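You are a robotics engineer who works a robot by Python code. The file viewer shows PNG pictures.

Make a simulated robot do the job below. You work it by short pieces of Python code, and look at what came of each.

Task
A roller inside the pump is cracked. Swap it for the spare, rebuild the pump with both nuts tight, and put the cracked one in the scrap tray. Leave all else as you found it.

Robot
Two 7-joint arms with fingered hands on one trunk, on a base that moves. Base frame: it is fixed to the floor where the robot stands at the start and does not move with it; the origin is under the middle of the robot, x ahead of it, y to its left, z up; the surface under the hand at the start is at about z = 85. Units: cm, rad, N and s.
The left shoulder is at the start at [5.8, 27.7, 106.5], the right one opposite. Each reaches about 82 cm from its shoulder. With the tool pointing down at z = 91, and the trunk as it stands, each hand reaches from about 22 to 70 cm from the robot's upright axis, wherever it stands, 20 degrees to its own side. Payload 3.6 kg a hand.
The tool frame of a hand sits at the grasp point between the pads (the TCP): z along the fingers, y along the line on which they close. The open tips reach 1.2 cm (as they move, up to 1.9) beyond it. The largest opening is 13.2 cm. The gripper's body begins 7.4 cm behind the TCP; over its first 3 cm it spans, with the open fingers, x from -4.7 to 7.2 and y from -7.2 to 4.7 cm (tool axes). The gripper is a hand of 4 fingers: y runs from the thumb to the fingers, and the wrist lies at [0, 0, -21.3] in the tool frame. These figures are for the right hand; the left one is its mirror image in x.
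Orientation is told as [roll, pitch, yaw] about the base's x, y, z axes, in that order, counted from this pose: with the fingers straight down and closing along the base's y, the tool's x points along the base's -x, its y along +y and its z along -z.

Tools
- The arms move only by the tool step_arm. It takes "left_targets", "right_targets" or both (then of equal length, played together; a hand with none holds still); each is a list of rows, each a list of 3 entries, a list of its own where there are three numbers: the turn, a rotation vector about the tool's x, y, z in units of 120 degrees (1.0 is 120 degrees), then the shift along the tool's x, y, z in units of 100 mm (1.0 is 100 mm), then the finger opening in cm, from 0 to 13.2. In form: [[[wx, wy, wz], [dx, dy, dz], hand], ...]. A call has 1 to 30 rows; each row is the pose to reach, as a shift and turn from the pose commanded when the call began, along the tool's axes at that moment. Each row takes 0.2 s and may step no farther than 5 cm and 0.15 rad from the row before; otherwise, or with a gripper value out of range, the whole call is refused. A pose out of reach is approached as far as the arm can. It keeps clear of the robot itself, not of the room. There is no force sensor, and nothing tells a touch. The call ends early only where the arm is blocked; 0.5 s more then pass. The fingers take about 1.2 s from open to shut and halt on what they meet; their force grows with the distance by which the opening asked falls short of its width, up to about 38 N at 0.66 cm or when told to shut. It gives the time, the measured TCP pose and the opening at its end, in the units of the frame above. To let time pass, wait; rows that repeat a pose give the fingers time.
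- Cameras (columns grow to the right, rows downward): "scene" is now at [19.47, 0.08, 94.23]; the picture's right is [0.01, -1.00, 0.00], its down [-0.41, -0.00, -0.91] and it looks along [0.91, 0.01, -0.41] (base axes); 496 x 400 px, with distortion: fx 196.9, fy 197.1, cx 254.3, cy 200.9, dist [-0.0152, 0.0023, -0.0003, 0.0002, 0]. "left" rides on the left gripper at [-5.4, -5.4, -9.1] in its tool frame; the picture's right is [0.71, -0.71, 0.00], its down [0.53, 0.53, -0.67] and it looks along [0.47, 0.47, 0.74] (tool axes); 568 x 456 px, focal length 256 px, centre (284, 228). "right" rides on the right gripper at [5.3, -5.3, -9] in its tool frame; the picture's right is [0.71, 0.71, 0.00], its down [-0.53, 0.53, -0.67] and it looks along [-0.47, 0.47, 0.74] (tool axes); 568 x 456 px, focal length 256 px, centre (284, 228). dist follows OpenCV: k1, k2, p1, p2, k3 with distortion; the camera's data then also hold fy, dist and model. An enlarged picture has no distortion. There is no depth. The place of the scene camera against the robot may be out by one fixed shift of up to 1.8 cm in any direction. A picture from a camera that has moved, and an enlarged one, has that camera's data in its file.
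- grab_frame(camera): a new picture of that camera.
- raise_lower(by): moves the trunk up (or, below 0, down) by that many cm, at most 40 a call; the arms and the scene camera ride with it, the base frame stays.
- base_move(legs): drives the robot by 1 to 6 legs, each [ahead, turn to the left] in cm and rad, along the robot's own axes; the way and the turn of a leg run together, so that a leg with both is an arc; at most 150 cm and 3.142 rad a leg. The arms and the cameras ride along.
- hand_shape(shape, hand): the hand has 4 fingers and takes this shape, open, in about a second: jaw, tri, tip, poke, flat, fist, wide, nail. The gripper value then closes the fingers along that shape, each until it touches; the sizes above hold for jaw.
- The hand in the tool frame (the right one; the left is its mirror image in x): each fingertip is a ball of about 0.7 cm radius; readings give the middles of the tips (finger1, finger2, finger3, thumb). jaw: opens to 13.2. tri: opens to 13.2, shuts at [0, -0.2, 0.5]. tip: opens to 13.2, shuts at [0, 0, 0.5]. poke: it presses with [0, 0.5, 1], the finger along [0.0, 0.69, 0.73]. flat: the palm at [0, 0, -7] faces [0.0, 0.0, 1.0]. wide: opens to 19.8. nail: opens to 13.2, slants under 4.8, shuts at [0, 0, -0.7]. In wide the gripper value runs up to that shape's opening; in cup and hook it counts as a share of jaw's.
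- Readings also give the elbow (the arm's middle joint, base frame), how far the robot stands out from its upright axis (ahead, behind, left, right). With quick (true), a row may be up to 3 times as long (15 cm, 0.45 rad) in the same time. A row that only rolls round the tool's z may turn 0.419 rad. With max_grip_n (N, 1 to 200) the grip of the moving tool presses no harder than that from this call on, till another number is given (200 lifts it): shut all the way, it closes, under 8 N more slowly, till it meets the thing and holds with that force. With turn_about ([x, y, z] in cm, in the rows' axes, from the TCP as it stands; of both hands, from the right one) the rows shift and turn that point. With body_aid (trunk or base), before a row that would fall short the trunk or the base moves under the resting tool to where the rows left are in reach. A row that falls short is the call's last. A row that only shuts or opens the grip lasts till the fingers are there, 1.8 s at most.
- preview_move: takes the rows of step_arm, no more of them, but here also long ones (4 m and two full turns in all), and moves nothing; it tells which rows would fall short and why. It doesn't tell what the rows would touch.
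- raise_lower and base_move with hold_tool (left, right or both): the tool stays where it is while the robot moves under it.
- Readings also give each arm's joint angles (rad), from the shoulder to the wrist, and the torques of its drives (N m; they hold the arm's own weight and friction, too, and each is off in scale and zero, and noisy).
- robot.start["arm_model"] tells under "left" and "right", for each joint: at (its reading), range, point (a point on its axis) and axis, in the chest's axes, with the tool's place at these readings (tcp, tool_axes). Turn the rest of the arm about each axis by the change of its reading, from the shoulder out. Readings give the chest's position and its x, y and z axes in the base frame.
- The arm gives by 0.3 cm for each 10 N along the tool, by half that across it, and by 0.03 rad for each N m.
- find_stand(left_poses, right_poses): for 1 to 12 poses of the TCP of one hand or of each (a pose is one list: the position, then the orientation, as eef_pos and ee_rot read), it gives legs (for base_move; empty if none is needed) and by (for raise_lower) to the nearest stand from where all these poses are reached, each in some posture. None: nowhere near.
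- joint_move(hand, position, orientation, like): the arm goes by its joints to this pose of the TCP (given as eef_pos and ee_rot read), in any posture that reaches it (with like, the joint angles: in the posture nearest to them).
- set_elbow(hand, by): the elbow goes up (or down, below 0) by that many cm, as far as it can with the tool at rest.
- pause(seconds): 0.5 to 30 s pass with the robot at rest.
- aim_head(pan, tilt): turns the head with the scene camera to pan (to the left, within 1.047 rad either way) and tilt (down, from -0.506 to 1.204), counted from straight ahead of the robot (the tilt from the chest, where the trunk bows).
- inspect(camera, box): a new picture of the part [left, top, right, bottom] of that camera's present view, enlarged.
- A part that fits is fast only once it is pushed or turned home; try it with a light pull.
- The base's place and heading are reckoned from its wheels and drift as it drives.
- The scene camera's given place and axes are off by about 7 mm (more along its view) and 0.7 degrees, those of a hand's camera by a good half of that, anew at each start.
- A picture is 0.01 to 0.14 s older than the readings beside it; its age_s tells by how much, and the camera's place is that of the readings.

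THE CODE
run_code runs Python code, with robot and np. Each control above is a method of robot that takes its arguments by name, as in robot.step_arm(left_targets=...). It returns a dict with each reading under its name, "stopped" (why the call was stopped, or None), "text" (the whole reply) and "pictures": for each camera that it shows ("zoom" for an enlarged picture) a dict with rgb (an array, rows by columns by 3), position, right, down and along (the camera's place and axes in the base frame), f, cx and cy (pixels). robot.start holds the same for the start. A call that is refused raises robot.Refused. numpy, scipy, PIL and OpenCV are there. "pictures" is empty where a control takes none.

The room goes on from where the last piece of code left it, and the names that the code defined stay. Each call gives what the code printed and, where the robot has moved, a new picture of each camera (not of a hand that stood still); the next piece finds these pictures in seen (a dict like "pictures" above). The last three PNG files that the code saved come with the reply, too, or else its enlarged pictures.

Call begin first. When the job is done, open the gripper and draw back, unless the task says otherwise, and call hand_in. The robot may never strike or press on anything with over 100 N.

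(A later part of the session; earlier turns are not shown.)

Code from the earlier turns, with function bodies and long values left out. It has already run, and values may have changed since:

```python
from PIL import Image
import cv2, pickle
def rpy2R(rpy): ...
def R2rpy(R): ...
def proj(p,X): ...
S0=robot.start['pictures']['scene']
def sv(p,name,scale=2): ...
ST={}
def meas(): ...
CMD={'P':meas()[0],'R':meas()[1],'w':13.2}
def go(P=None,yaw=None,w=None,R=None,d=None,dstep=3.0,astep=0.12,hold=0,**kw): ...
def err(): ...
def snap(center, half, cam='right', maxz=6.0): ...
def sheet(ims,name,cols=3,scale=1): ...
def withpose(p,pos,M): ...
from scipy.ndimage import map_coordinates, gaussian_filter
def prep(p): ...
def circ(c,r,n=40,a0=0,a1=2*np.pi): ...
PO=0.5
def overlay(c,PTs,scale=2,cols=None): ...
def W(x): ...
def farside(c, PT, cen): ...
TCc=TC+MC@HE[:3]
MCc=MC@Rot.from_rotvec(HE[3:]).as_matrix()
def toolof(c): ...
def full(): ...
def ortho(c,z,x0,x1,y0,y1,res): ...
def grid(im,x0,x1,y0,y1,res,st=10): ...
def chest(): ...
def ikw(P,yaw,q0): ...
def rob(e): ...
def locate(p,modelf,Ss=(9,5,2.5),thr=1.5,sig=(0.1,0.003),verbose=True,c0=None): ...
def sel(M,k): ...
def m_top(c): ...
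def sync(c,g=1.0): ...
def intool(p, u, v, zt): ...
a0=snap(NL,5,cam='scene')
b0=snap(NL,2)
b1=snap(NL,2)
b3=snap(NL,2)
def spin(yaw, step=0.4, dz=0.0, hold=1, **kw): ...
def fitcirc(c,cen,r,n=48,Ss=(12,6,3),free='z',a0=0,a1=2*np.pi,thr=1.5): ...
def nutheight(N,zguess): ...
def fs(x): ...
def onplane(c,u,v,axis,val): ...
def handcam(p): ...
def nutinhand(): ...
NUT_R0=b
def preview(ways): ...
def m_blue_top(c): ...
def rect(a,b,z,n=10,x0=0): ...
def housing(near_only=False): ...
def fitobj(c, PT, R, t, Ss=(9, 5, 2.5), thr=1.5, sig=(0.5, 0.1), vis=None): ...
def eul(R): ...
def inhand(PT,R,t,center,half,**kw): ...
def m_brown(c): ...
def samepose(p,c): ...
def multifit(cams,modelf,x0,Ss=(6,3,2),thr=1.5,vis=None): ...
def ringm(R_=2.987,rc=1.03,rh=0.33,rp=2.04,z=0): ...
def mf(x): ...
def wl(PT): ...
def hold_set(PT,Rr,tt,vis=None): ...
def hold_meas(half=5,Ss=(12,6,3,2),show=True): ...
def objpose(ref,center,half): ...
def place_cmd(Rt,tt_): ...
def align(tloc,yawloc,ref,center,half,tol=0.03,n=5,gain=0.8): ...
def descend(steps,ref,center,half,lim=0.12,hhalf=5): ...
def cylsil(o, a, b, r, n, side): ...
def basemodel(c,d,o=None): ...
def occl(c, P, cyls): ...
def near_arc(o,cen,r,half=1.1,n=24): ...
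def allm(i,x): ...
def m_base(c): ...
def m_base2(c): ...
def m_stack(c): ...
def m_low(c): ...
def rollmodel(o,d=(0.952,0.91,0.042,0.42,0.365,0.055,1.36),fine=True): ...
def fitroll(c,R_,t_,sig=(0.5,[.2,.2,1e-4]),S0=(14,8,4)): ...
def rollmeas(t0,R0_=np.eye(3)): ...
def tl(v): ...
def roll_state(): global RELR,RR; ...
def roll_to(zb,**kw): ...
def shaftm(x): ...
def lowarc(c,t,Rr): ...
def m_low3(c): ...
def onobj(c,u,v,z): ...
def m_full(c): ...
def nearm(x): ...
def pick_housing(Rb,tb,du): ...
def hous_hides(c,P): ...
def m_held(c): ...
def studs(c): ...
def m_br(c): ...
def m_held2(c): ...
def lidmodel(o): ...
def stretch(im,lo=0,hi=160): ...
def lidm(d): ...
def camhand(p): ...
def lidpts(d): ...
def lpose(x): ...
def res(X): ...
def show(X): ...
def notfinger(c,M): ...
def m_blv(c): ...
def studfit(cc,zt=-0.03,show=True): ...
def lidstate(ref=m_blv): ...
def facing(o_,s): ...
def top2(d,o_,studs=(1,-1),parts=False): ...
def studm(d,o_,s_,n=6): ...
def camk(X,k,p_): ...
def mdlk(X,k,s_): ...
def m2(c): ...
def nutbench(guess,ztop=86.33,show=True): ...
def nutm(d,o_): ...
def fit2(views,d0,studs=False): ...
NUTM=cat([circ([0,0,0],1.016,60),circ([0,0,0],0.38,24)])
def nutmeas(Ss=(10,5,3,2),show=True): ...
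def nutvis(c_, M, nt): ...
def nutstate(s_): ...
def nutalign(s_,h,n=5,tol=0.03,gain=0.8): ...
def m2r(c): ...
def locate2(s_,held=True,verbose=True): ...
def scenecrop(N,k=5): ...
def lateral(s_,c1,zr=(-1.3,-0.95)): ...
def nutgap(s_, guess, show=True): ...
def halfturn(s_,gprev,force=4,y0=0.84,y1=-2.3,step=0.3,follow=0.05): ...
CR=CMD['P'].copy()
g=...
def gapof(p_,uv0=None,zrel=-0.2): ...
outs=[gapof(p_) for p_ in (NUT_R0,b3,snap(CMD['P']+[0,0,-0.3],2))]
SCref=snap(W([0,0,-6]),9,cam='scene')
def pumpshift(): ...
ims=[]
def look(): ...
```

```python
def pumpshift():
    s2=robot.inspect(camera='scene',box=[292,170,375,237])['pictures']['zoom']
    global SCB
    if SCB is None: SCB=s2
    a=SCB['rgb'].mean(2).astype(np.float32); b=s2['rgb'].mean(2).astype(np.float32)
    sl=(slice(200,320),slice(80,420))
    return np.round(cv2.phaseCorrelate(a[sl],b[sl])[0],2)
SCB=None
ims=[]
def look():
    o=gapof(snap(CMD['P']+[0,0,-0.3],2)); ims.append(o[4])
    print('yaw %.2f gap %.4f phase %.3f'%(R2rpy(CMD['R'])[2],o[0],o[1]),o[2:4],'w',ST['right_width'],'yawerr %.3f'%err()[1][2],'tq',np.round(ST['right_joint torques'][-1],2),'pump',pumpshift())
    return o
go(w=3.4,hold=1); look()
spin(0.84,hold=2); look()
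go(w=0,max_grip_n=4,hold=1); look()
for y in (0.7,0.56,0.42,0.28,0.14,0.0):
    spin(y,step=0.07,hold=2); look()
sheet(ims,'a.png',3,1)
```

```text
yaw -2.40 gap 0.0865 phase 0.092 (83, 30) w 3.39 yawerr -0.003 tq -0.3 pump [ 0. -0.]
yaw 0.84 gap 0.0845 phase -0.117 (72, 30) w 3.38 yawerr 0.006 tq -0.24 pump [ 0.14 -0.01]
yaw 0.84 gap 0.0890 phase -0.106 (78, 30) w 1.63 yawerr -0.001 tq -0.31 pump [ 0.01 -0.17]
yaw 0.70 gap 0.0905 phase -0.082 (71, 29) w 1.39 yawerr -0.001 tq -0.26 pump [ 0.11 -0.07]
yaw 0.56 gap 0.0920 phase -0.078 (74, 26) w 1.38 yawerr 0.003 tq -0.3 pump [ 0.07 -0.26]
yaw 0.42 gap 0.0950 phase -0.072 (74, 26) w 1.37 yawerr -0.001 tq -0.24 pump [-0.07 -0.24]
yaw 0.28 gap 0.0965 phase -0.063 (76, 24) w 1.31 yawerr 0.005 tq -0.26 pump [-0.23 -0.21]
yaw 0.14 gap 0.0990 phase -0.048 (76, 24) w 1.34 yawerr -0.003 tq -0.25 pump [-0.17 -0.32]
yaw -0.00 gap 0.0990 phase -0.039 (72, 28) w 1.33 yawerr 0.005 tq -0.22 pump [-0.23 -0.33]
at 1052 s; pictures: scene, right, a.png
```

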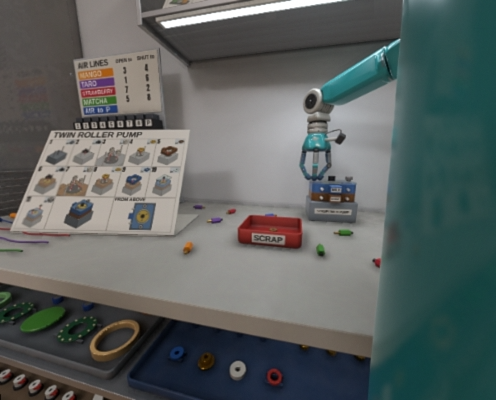

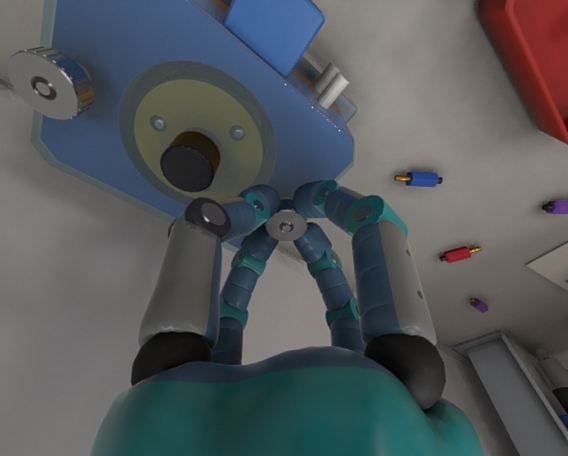

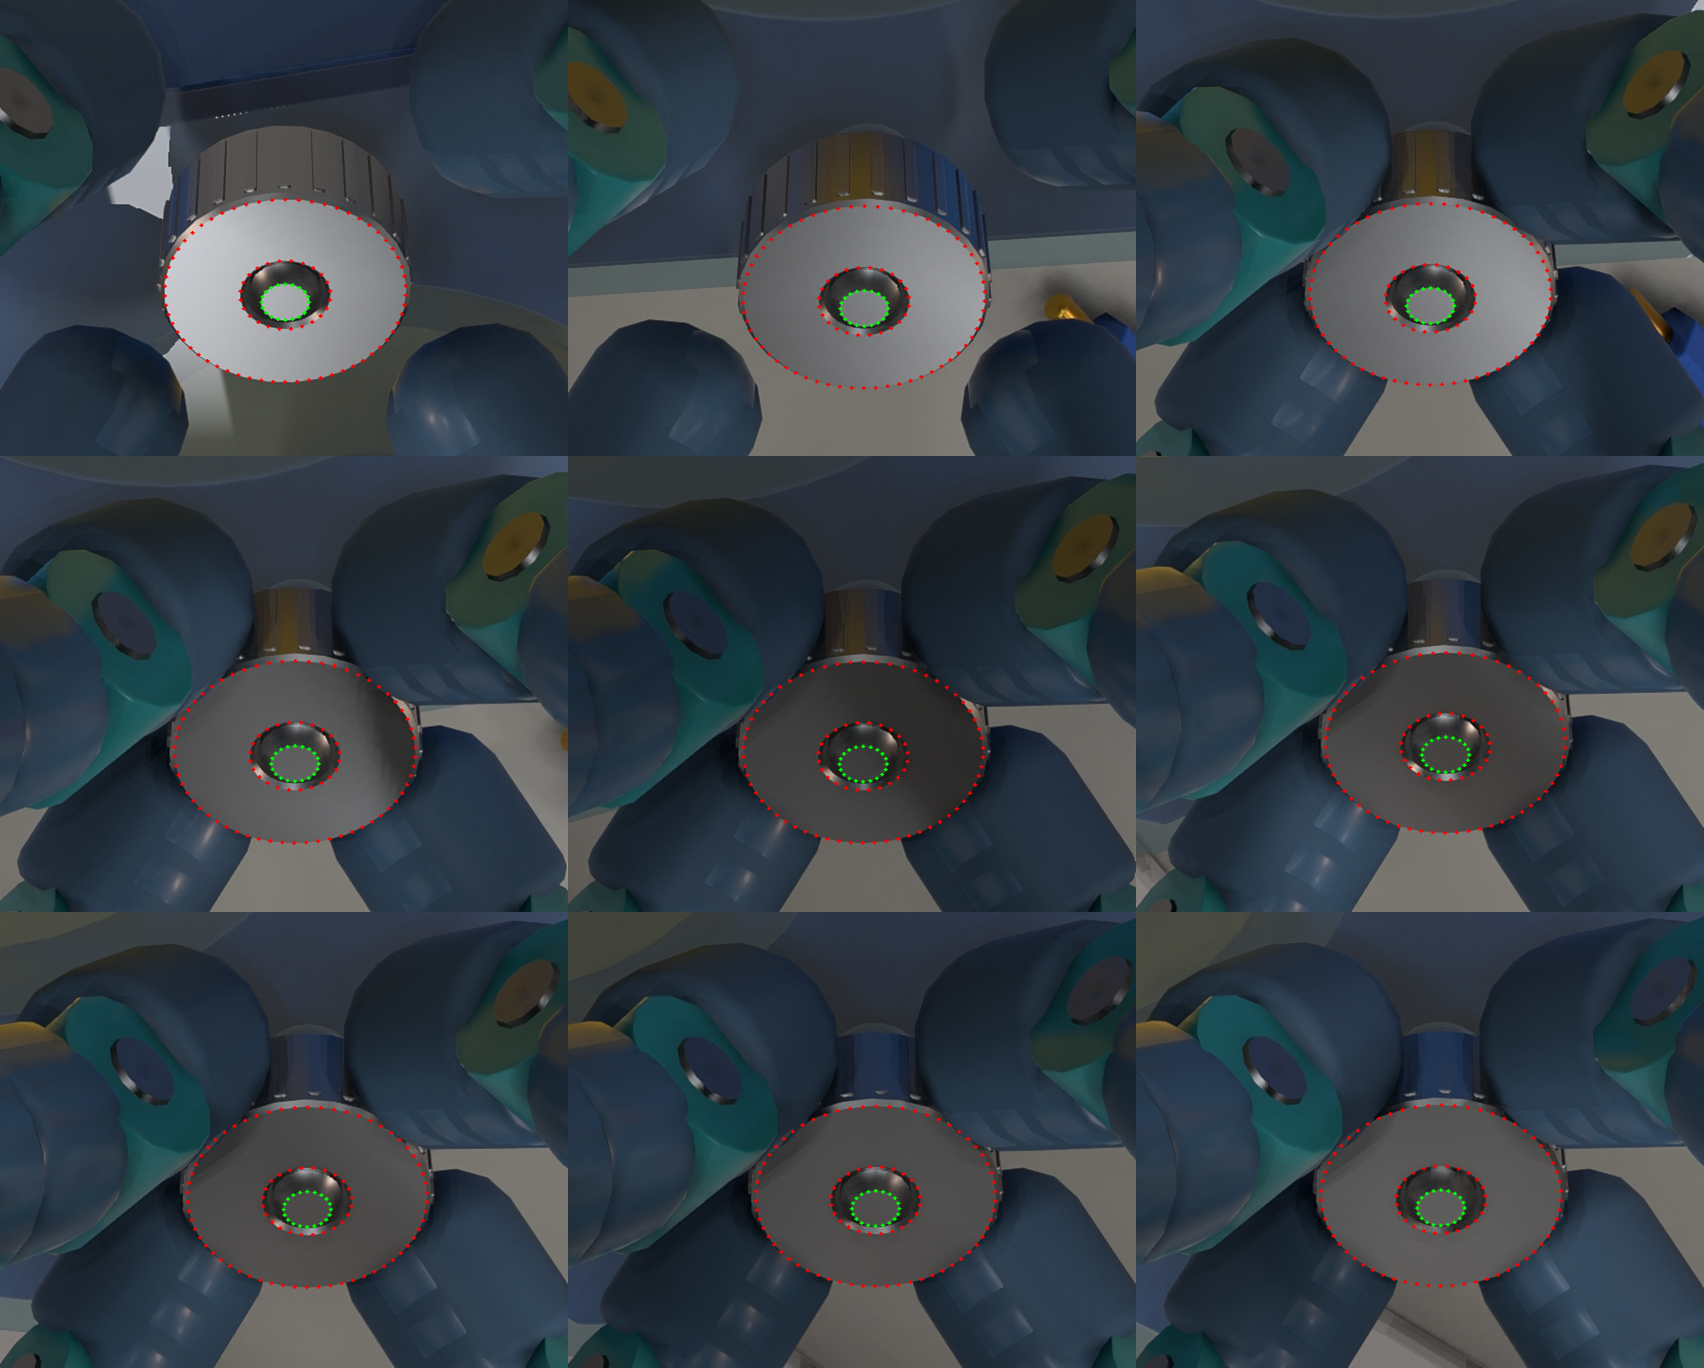

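```python
ims=[]
go(w=3.4,hold=1); look()
robot.pause(seconds=3); look()
sheet(ims,'a.png',2,1.3)
```

```text
yaw -0.00 gap 0.0915 phase -0.029 (72, 30) w 3.42 yawerr 0.003 tq -0.29 pump [-0.05  0.01]
yaw -0.00 gap 0.0915 phase -0.028 (75, 30) w 3.42 yawerr 0.003 tq -0.29 pump [-0.04  0.  ]
at 1057 s; pictures: scene, right, a.png
```

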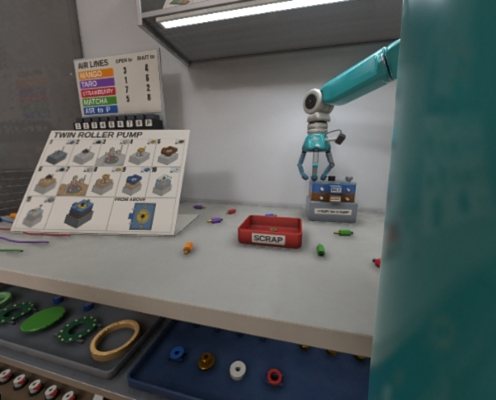

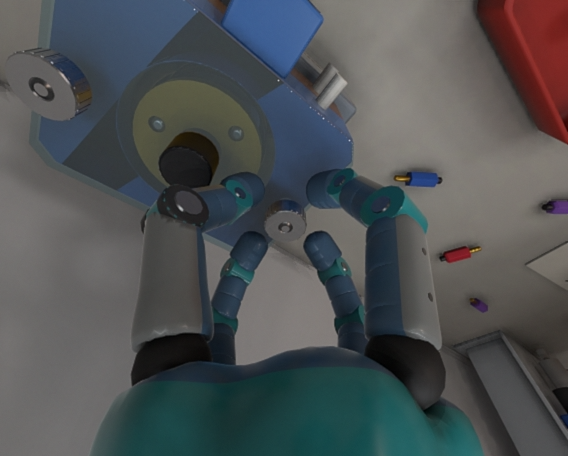

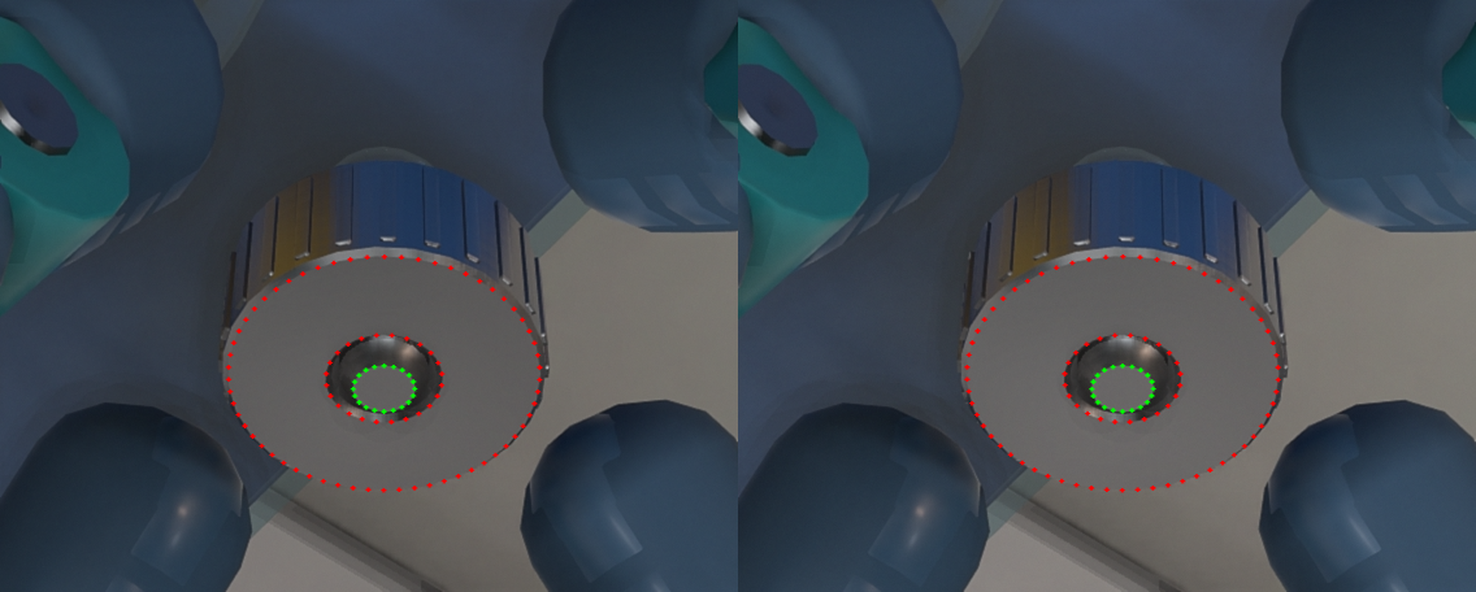

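```python
CL=CMD['P'].copy()
go(d=[0,0,3.3],dstep=1.0)
go([CR[0],CR[1],CMD['P'][2]],dstep=2.0)
spin(0.84,hold=1)
go([CR[0],CR[1],99.6],dstep=0.8,hold=2)
go([CR[0],CR[1],98.43],dstep=0.4,hold=2)
g,o_,im=nutgap(-1,0.04)
sv(im,'a.png',1.5); print(CL,CR)
```

```text
tip over nut top 0.040 nut-hand [-0.04   0.049 -0.184] axis [ 0.005 -0.001] 82 30
[82.664 -3.493 98.358] [ 84.153 -13.762  98.43 ]
at 1063 s; pictures: scene, right, a.png
```

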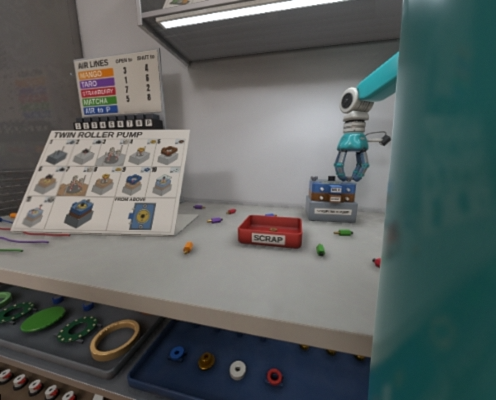

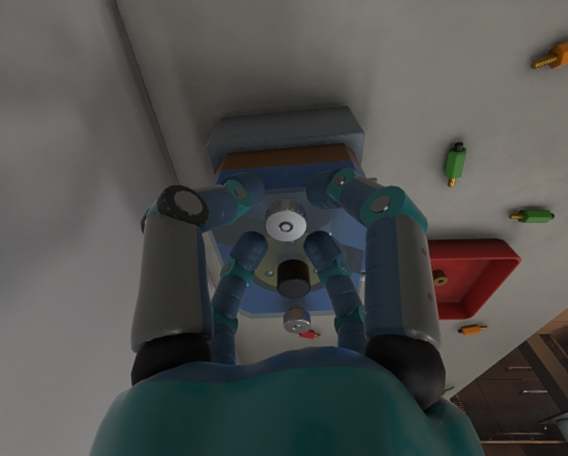

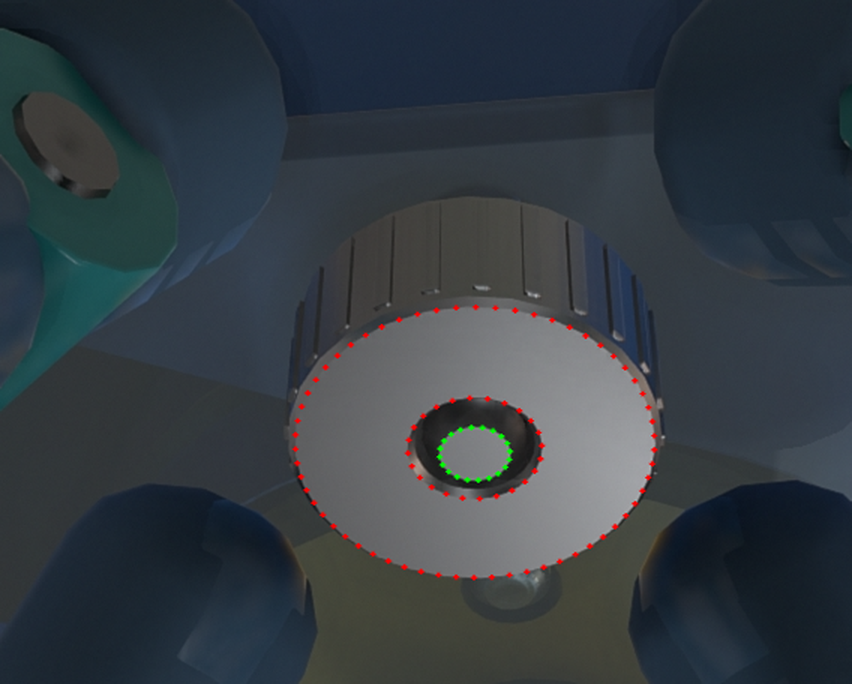

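```python
ims=[]
go(d=[-0.02,0.02,-0.02])
go(w=0,max_grip_n=4,hold=1); look()
for y in (-1.3,-1.9,-2.3):
    spin(y,step=0.14,dz=-0.016*(R2rpy(CMD['R'])[2]-y),hold=2); look()
go(w=3.4,hold=1); look()
spin(0.84,hold=2); look()
go(w=0,max_grip_n=4,hold=1); look()
for y in np.arange(0.74,-0.6,-0.1):
    spin(y,step=0.05,hold=1); look()
sheet(ims[-6:],'a.png',3,1)
```

```text
yaw 0.84 gap 0.0395 phase -0.047 (82, 30) w 1.4 yawerr -0.002 tq -0.25 pump [-0.15 -0.63]
yaw -1.30 gap 0.0735 phase -0.037 (75, 29) w 1.39 yawerr -0.003 tq -0.33 pump [-0.16 -0.39]
yaw -1.90 gap 0.0835 phase -0.031 (68, 24) w 1.39 yawerr -0.001 tq -0.31 pump [-0.63 -0.39]
yaw -2.30 gap 0.0875 phase -0.023 (78, 30) w 1.51 yawerr 0.000 tq -0.33 pump [-0.67 -0.51]
yaw -2.30 gap 0.0835 phase -0.023 (78, 30) w 3.24 yawerr 0.003 tq -0.32 pump [-0.16 -0.39]
yaw 0.84 gap 0.0850 phase -0.057 (80, 30) w 3.34 yawerr 0.001 tq -0.26 pump [-0.29 -0.36]
yaw 0.84 gap 0.0880 phase -0.035 (79, 30) w 1.27 yawerr -0.002 tq -0.29 pump [-0.49 -0.55]
yaw 0.74 gap 0.0890 phase -0.028 (79, 30) w 1.27 yawerr -0.001 tq -0.22 pump [-0.06 -0.41]
yaw 0.64 gap 0.0900 phase -0.024 (72, 30) w 1.26 yawerr 0.004 tq -0.26 pump [ 0.11 -0.37]
yaw 0.54 gap 0.0930 phase -0.015 (77, 29) w 1.26 yawerr -0.001 tq -0.26 pump [ 0.1  -0.15]
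yaw 0.44 gap 0.0925 phase 0.065 (72, 26) w 1.26 yawerr 0.003 tq -0.33 pump [ 0.31 -0.74]
yaw 0.34 gap 0.0945 phase -0.017 (76, 27) w 1.26 yawerr -0.000 tq -0.22 pump [-0.04 -0.89]
yaw 0.24 gap 0.0955 phase -0.009 (75, 27) w 1.26 yawerr -0.003 tq -0.22 pump [-0.43 -0.53]
yaw 0.14 gap 0.0975 phase -0.010 (76, 27) w 1.26 yawerr 0.005 tq -0.21 pump [-0.47 -0.56]
yaw 0.04 gap 0.0985 phase -0.005 (79, 28) w 1.36 yawerr -0.000 tq -0.3 pump [ 0.2  -0.86]
yaw -0.06 gap 0.1005 phase 0.001 (77, 30) w 1.37 yawerr -0.002 tq -0.23 pump [-0.16 -0.86]
yaw -0.16 gap 0.1030 phase 0.007 (77, 30) w 1.35 yawerr -0.002 tq -0.2 pump [-0.44 -0.53]
yaw -0.26 gap 0.1040 phase 0.016 (80, 30) w 1.37 yawerr -0.003 tq -0.2 pump [-0.38 -0.9 ]
yaw -0.36 gap 0.1040 phase 0.019 (76, 30) w 1.36 yawerr 0.004 tq -0.29 pump [-0.61 -0.53]
yaw -0.46 gap 0.1045 phase 0.029 (78, 30) w 1.38 yawerr 0.002 tq -0.25 pump [-0.57 -0.52]
yaw -0.56 gap 0.1050 phase 0.042 (78, 30) w 1.37 yawerr 0.003 tq -0.24 pump [-0.47 -0.56]
at 1089 s; pictures: scene, right, a.png
```

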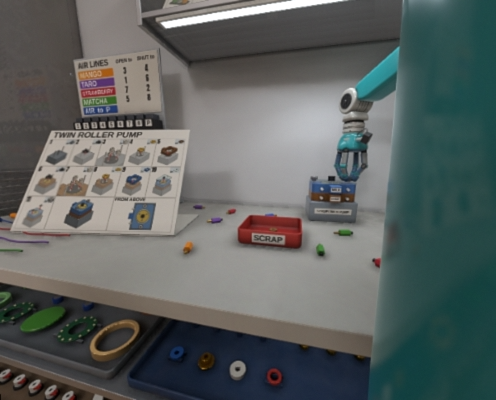

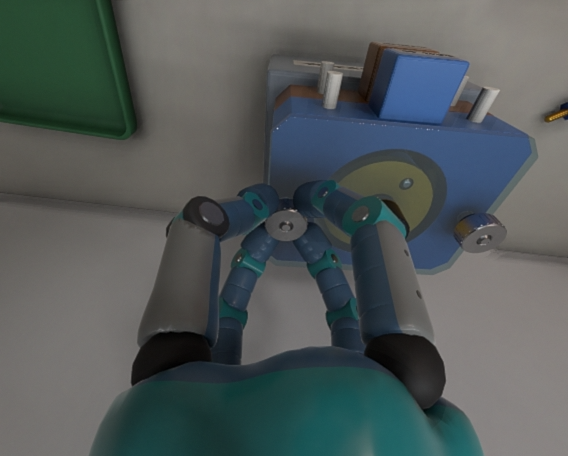

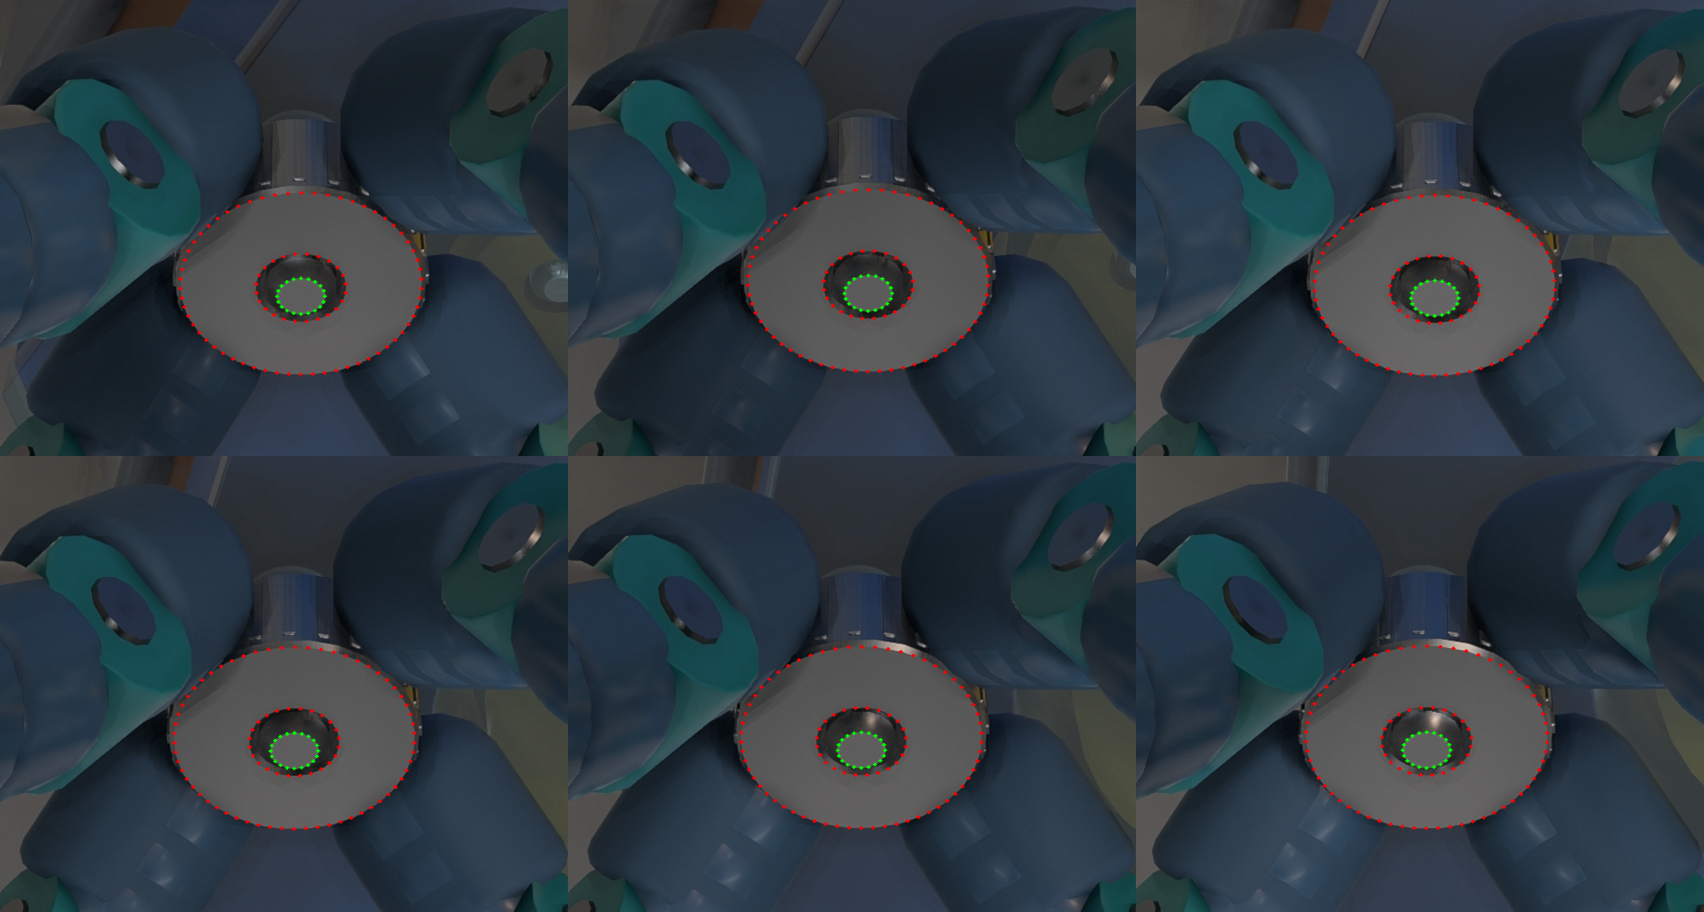

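```python
ims=[]
go(w=3.4,hold=1); look()
spin(0.84,hold=2); look()
go(w=0,max_grip_n=4,hold=1); look()
for y in np.arange(0.74,-0.5,-0.1):
    spin(y,step=0.05,hold=1); look()
go(w=3.4,hold=1); look()
sheet(ims[:3]+ims[-3:],'a.png',3,1)
```

```text
yaw -0.56 gap 0.0950 phase 0.062 (81, 30) w 3.36 yawerr -0.001 tq -0.32 pump [-0.2  -0.41]
yaw 0.84 gap 0.0950 phase -0.066 (83, 30) w 3.37 yawerr 0.005 tq -0.27 pump [-0.19 -0.39]
yaw 0.84 gap 0.1040 phase -0.036 (82, 30) w 1.73 yawerr 0.001 tq -0.28 pump [-0.24 -0.54]
yaw 0.74 gap 0.1045 phase 0.063 (77, 28) w 1.73 yawerr -0.001 tq -0.2 pump [-0.58 -0.27]
yaw 0.64 gap 0.1035 phase -0.102 (73, 29) w 1.73 yawerr 0.002 tq -0.27 pump [ 0.08 -0.69]
yaw 0.54 gap 0.1045 phase -0.034 (71, 30) w 1.72 yawerr -0.003 tq -0.27 pump [ 0.2  -0.72]
yaw 0.44 gap 0.1020 phase 0.110 (66, 25) w 1.79 yawerr -0.001 tq -0.18 pump [ 0.25 -0.81]
yaw 0.34 gap 0.1035 phase -0.065 (65, 25) w 1.73 yawerr -0.001 tq -0.23 pump [-0.3  -0.61]
yaw 0.24 gap 0.1045 phase -0.014 (66, 26) w 1.78 yawerr 0.003 tq -0.23 pump [-0.19 -1.01]
yaw 0.14 gap 0.1050 phase 0.022 (69, 27) w 1.66 yawerr 0.006 tq -0.2 pump [-0.42 -0.76]
yaw 0.04 gap 0.1050 phase 0.053 (70, 28) w 1.73 yawerr 0.001 tq -0.16 pump [-0.37 -0.87]
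yaw -0.06 gap 0.1060 phase 0.075 (71, 30) w 1.72 yawerr 0.003 tq -0.18 pump [ 0.09 -0.83]
yaw -0.16 gap 0.1095 phase 0.103 (72, 30) w 1.73 yawerr 0.002 tq -0.2 pump [-0.25 -0.76]
yaw -0.26 gap 0.1100 phase 0.121 (73, 30) w 1.8 yawerr -0.000 tq -0.13 pump [-0.71 -0.78]
yaw -0.36 gap 0.1095 phase -0.074 (73, 30) w 1.71 yawerr 0.001 tq -0.12 pump [-0.75 -0.82]
yaw -0.46 gap 0.1095 phase 0.016 (75, 30) w 1.8 yawerr -0.002 tq -0.26 pump [-0.6  -0.68]
yaw -0.46 gap 0.0980 phase 0.047 (82, 30) w 3.36 yawerr -0.002 tq -0.32 pump [-0.23 -0.41]
at 1109 s; pictures: scene, right, a.png
```

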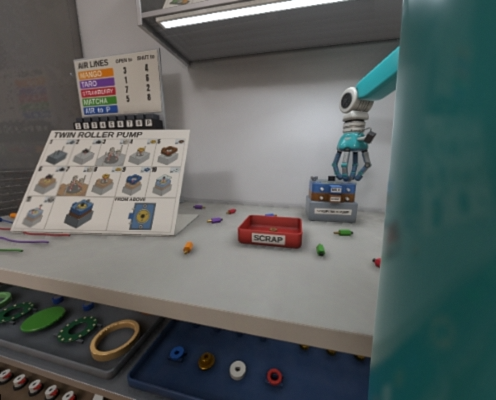

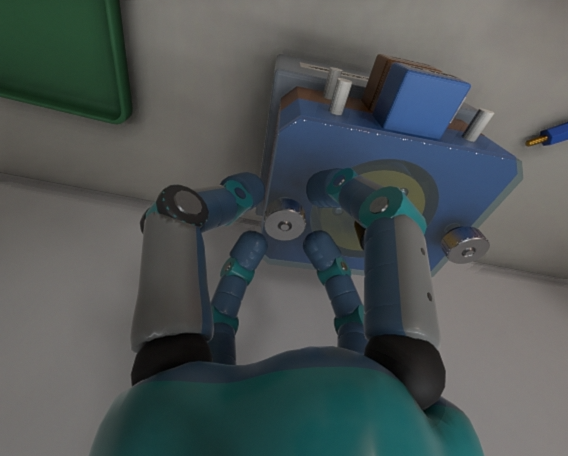

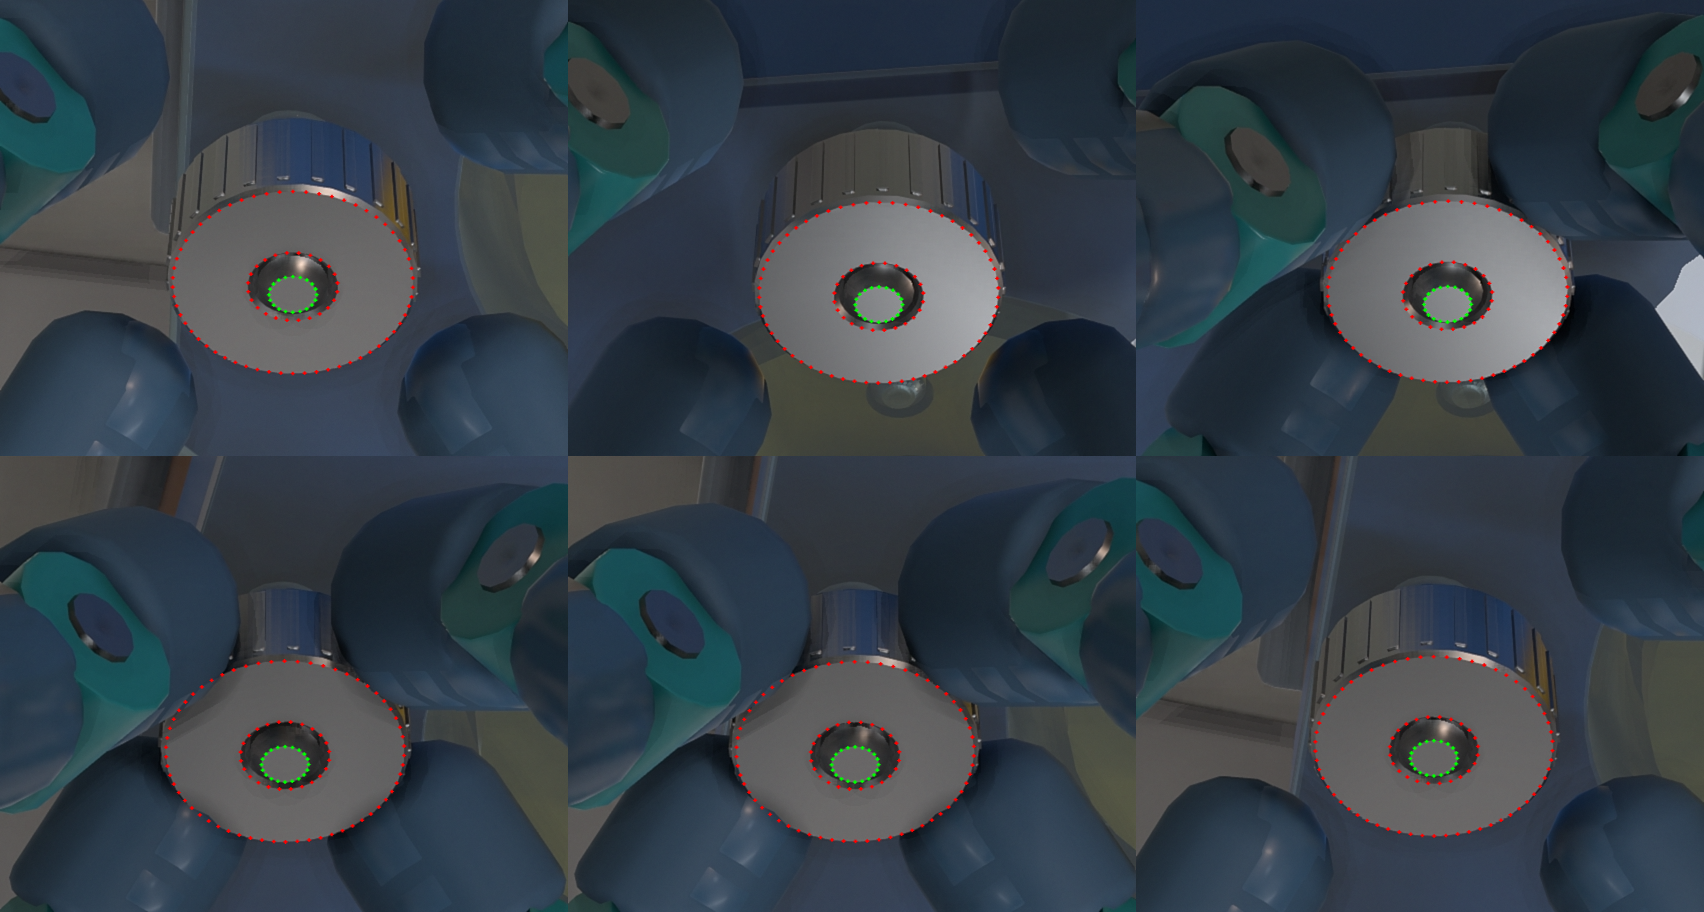

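```python
CR=CMD['P'].copy()
go(d=[0,0,3.3],dstep=1.0)
go([CL[0],CL[1],CMD['P'][2]],dstep=2.0)
spin(0.84,hold=1)
go([CL[0],CL[1],99.6],dstep=0.8,hold=2)
go([CL[0],CL[1],98.37],dstep=0.4,hold=2)
g,o_,im=nutgap(1,0.09)
ims=[im]
if np.linalg.norm(o_[:2])<0.2:
    go(w=0,max_grip_n=4,hold=1); look()
    for y in np.arange(0.74,-1.0,-0.1):
        spin(y,step=0.05,hold=1); look()
    go(w=3.4,hold=1); look()
sheet(ims[:3]+ims[-3:],'a.png',3,1)
```

```text
tip over nut top 0.090 nut-hand [ 0.06  -0.029 -0.195] axis [-0.006 -0.003] 71 30
yaw 0.84 gap 0.0990 phase -0.080 (67, 29) w 1.61 yawerr 0.001 tq -0.34 pump [-0.18 -0.8 ]
yaw 0.74 gap 0.0990 phase -0.026 (67, 28) w 1.56 yawerr 0.001 tq -0.3 pump [-0.09 -0.79]
yaw 0.64 gap 0.1000 phase -0.013 (67, 27) w 1.56 yawerr -0.002 tq -0.29 pump [ 0.43 -0.69]
yaw 0.54 gap 0.1005 phase -0.014 (67, 26) w 1.57 yawerr -0.001 tq -0.19 pump [ 0.47 -0.74]
yaw 0.44 gap 0.1015 phase 0.001 (69, 22) w 1.56 yawerr -0.002 tq -0.21 pump [ 0.46 -0.73]
yaw 0.34 gap 0.1030 phase 0.012 (67, 24) w 1.59 yawerr 0.001 tq -0.19 pump [ 0.5  -0.79]
yaw 0.24 gap 0.1070 phase 0.028 (68, 23) w 1.52 yawerr -0.001 tq -0.22 pump [ 0.55 -0.73]
yaw 0.14 gap 0.1080 phase 0.044 (70, 25) w 1.54 yawerr -0.001 tq -0.19 pump [ 0.59 -0.76]
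yaw 0.04 gap 0.1065 phase 0.063 (71, 27) w 1.54 yawerr 0.001 tq -0.19 pump [ 0.47 -0.54]
yaw -0.06 gap 0.1075 phase 0.076 (67, 29) w 1.52 yawerr 0.002 tq -0.18 pump [ 0.47 -0.69]
yaw -0.16 gap 0.1090 phase 0.090 (70, 30) w 1.55 yawerr 0.002 tq -0.15 pump [ 0.55 -0.79]
yaw -0.26 gap 0.1095 phase 0.098 (72, 30) w 1.54 yawerr 0.002 tq -0.13 pump [ 0.48 -0.76]
yaw -0.36 gap 0.1085 phase 0.119 (70, 30) w 1.55 yawerr 0.004 tq -0.14 pump [ 0.46 -0.74]
yaw -0.46 gap 0.1080 phase -0.060 (73, 28) w 1.58 yawerr 0.008 tq -0.19 pump [ 0.51 -0.56]
yaw -0.56 gap 0.1085 phase 0.047 (75, 29) w 1.6 yawerr -0.004 tq -0.28 pump [ 0.37 -0.43]
yaw -0.66 gap 0.1080 phase -0.098 (72, 28) w 1.47 yawerr -0.004 tq -0.29 pump [ 0.29 -0.7 ]
yaw -0.76 gap 0.1075 phase -0.009 (68, 29) w 1.6 yawerr 0.005 tq -0.27 pump [ 0.55 -0.82]
yaw -0.86 gap 0.1090 phase 0.098 (67, 30) w 1.59 yawerr -0.002 tq -0.28 pump [ 0.41 -0.56]
yaw -0.96 gap 0.1090 phase -0.059 (66, 28) w 1.49 yawerr -0.001 tq -0.21 pump [ 0.42 -0.69]
yaw -0.96 gap 0.0985 phase -0.064 (80, 30) w 3.32 yawerr -0.002 tq -0.28 pump [-0.02 -0.4 ]
at 1139 s; pictures: scene, right, a.png
```

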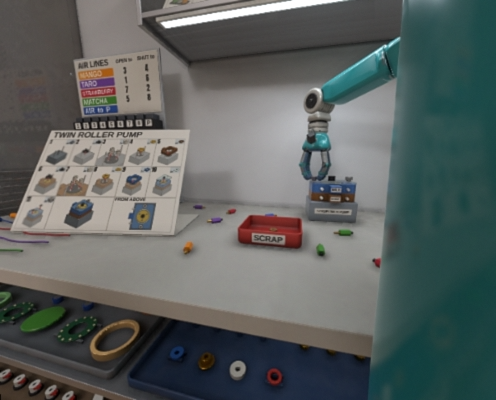

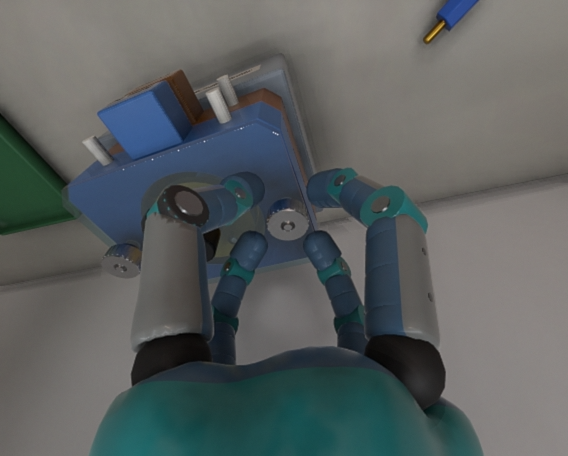

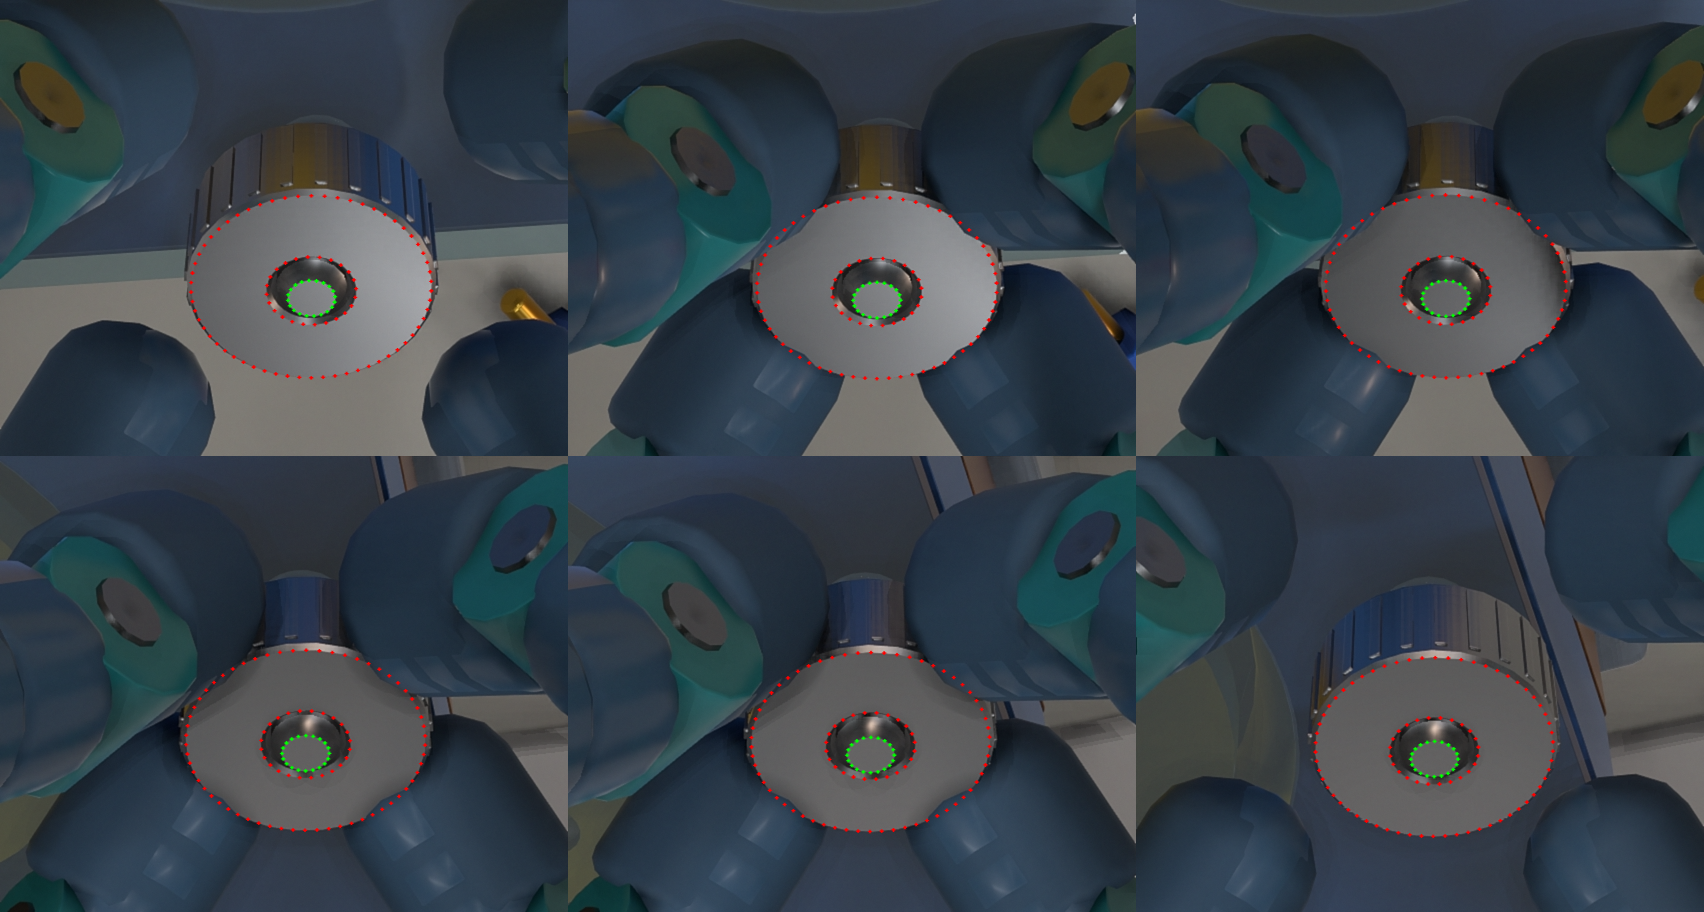

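```python
go(d=[0,0,3.5],dstep=1.0)
go([81.0,-8.8,103.0],yaw=-0.646,dstep=2.0)
go(w=13.0,hold=3)
f1=snap(W([0,0,-2]),9)
cc=locate(f1,m_top)
print('pump vs arm reading',cc['TP']-meas()[0],R2rpy(cc['TR']),R2rpy(meas()[1]))
go([72,0,103.0],dstep=2.0)
go([62,4,103.0],dstep=2.0,hold=3)
f2=full()
f3=snap(np.array([63,2,86.0]),7)
f4=snap(W([0,0,-5]),9,cam='scene')
sheet([f1,f2,f3,f4],'a.png',2,1.45)
```

```text
locate: inl 88/148 med 0.33 tool [ 80.948  -8.812 103.159] [ 0.002 -0.005 -0.652] d [-0.052 -0.012  0.159] corr [ 0.001 -0.007  0.044]
pump vs arm reading [ 0.048  0.028 -0.091] [ 0.002 -0.005 -0.652] [ 0.001 -0.004 -0.651]
at 1147 s; pictures: scene, right, a.png
```

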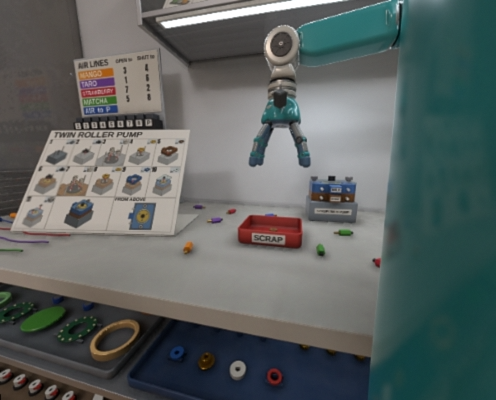

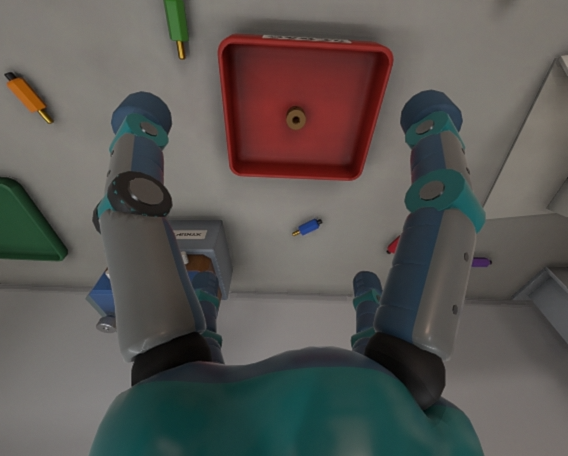

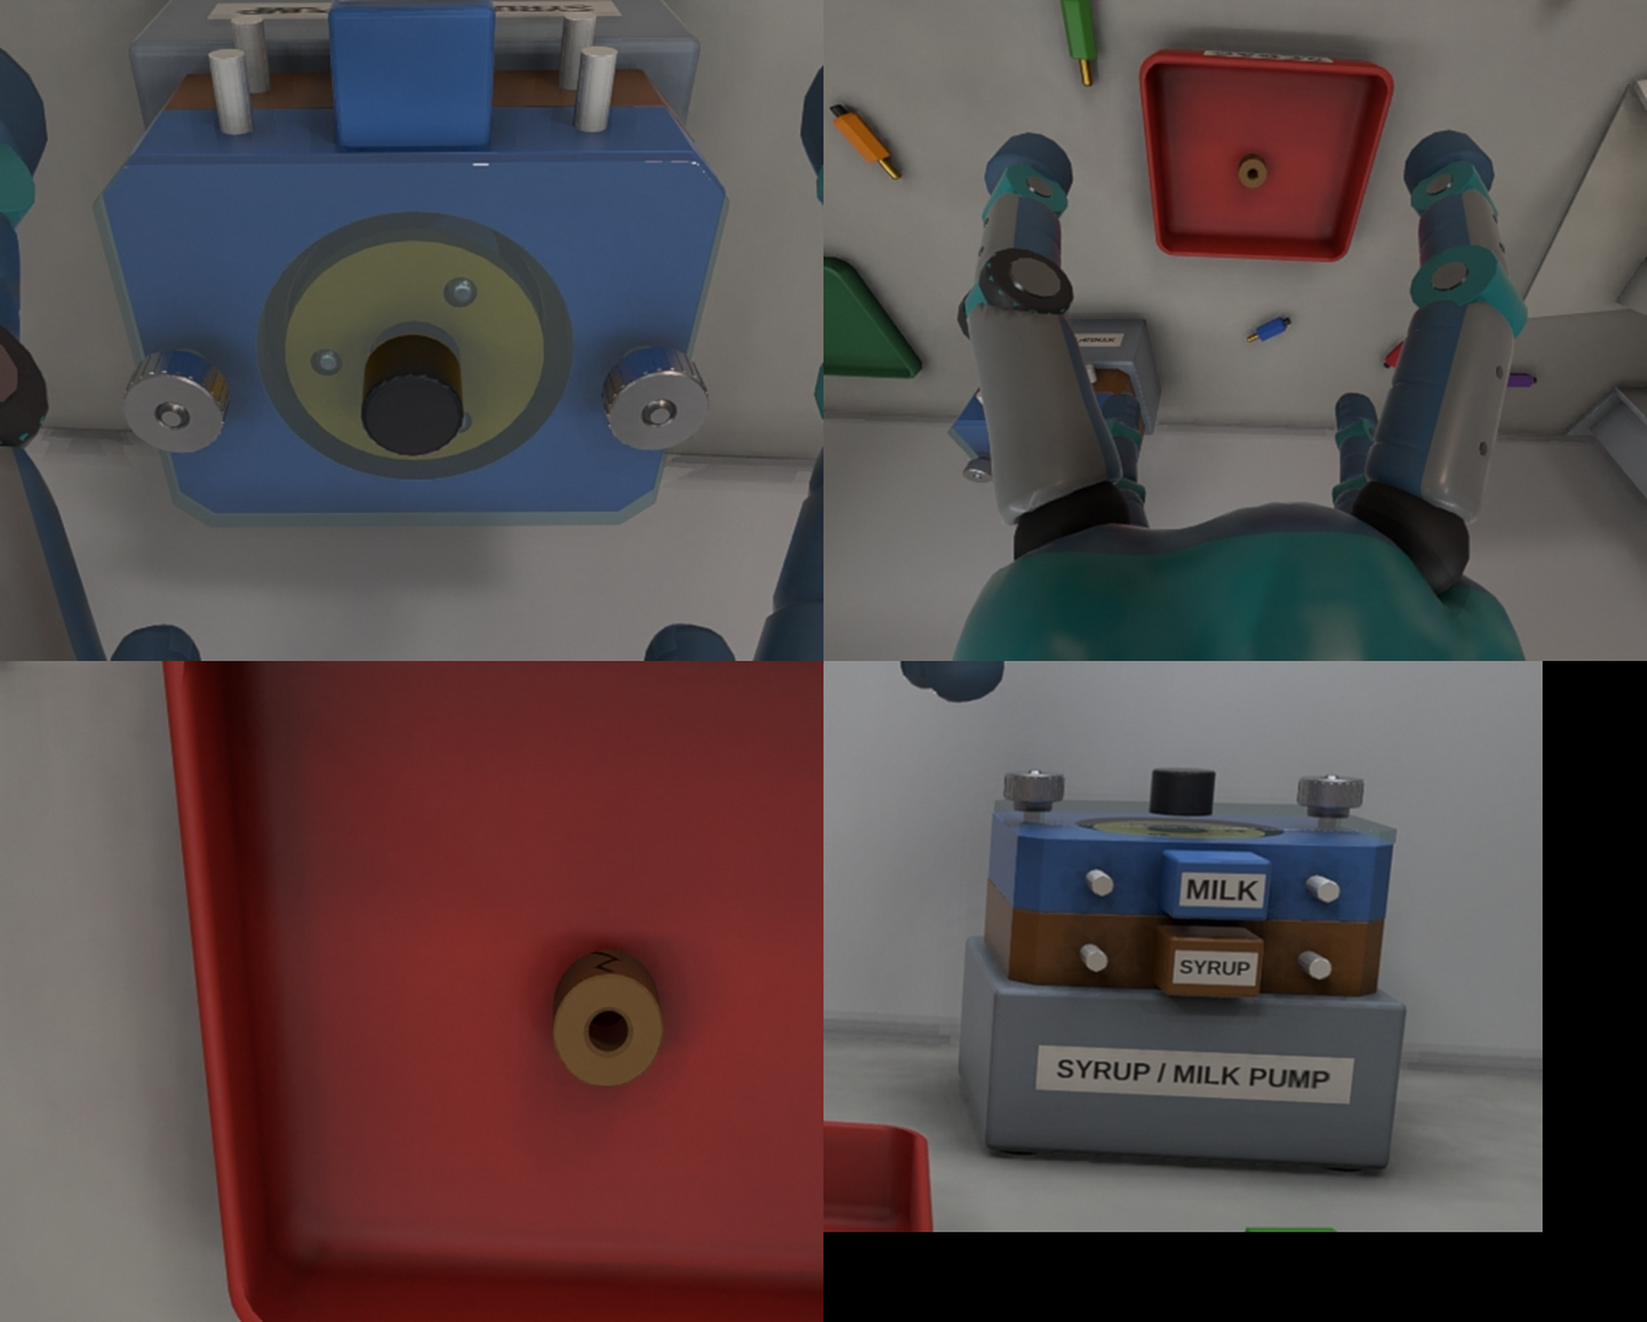

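```python
go([44,8.8,104.0],dstep=2.5,hold=2)
robot.pause(seconds=2)
now=robot.grab_frame(camera='scene')['pictures']['scene']
for n_ in ('S0','S1','S2','S3','S4','S5','S'):
    v=globals()[n_]; print(n_,np.round(v['position'],1),np.round(v['along'],2))
print('now',np.round(now['position'],1),np.round(now['along'],2))
# lay old and new views onto the bench plane
def ortho(v,x0=38,x1=96,y0=-50,y1=40,s=9):
    ys=np.arange(y1,y0,-1/s); xs=np.arange(x1,x0,-1/s); YY,XX=np.meshgrid(ys,xs)
    Pw=np.stack([XX.ravel(),YY.ravel(),np.full(XX.size,85.3)],1)
    uv=proj(v,Pw).astype(np.float32); z=(Pw-v['position'])@v['along']; uv[z<1]=-10
    return cv2.remap(v['rgb'],uv[:,0].reshape(XX.shape)-.5,uv[:,1].reshape(XX.shape)-.5,cv2.INTER_CUBIC)
sheet([ortho(S0),ortho(now),np.array(Image.fromarray(S0['rgb']).resize((647,522))),np.array(Image.fromarray(now['rgb']).resize((647,522)))],'a.png',2,1)
```

```text
S0 [19.5  0.1 94.2] [ 0.91  0.01 -0.41]
S1 [19.5  0.  99.2] [ 1.  0. -0.]
S2 [ 19.3   0.  114.9] [ 1.  0. -0.]
S3 [ 14.2   0.  102.4] [ 0.36  0.   -0.93]
S4 [ 12.6   8.6 105.8] [ 0.35  0.6  -0.72]
S5 [ 12.6  -8.6 105.8] [ 0.35 -0.6  -0.72]
S [ 18.6  -3.8 113. ] [ 0.93  0.29 -0.2 ]
now [ 18.6  -3.7 103.9] [ 0.93  0.29 -0.2 ]
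at 1152 s; pictures: scene, right, a.png
```

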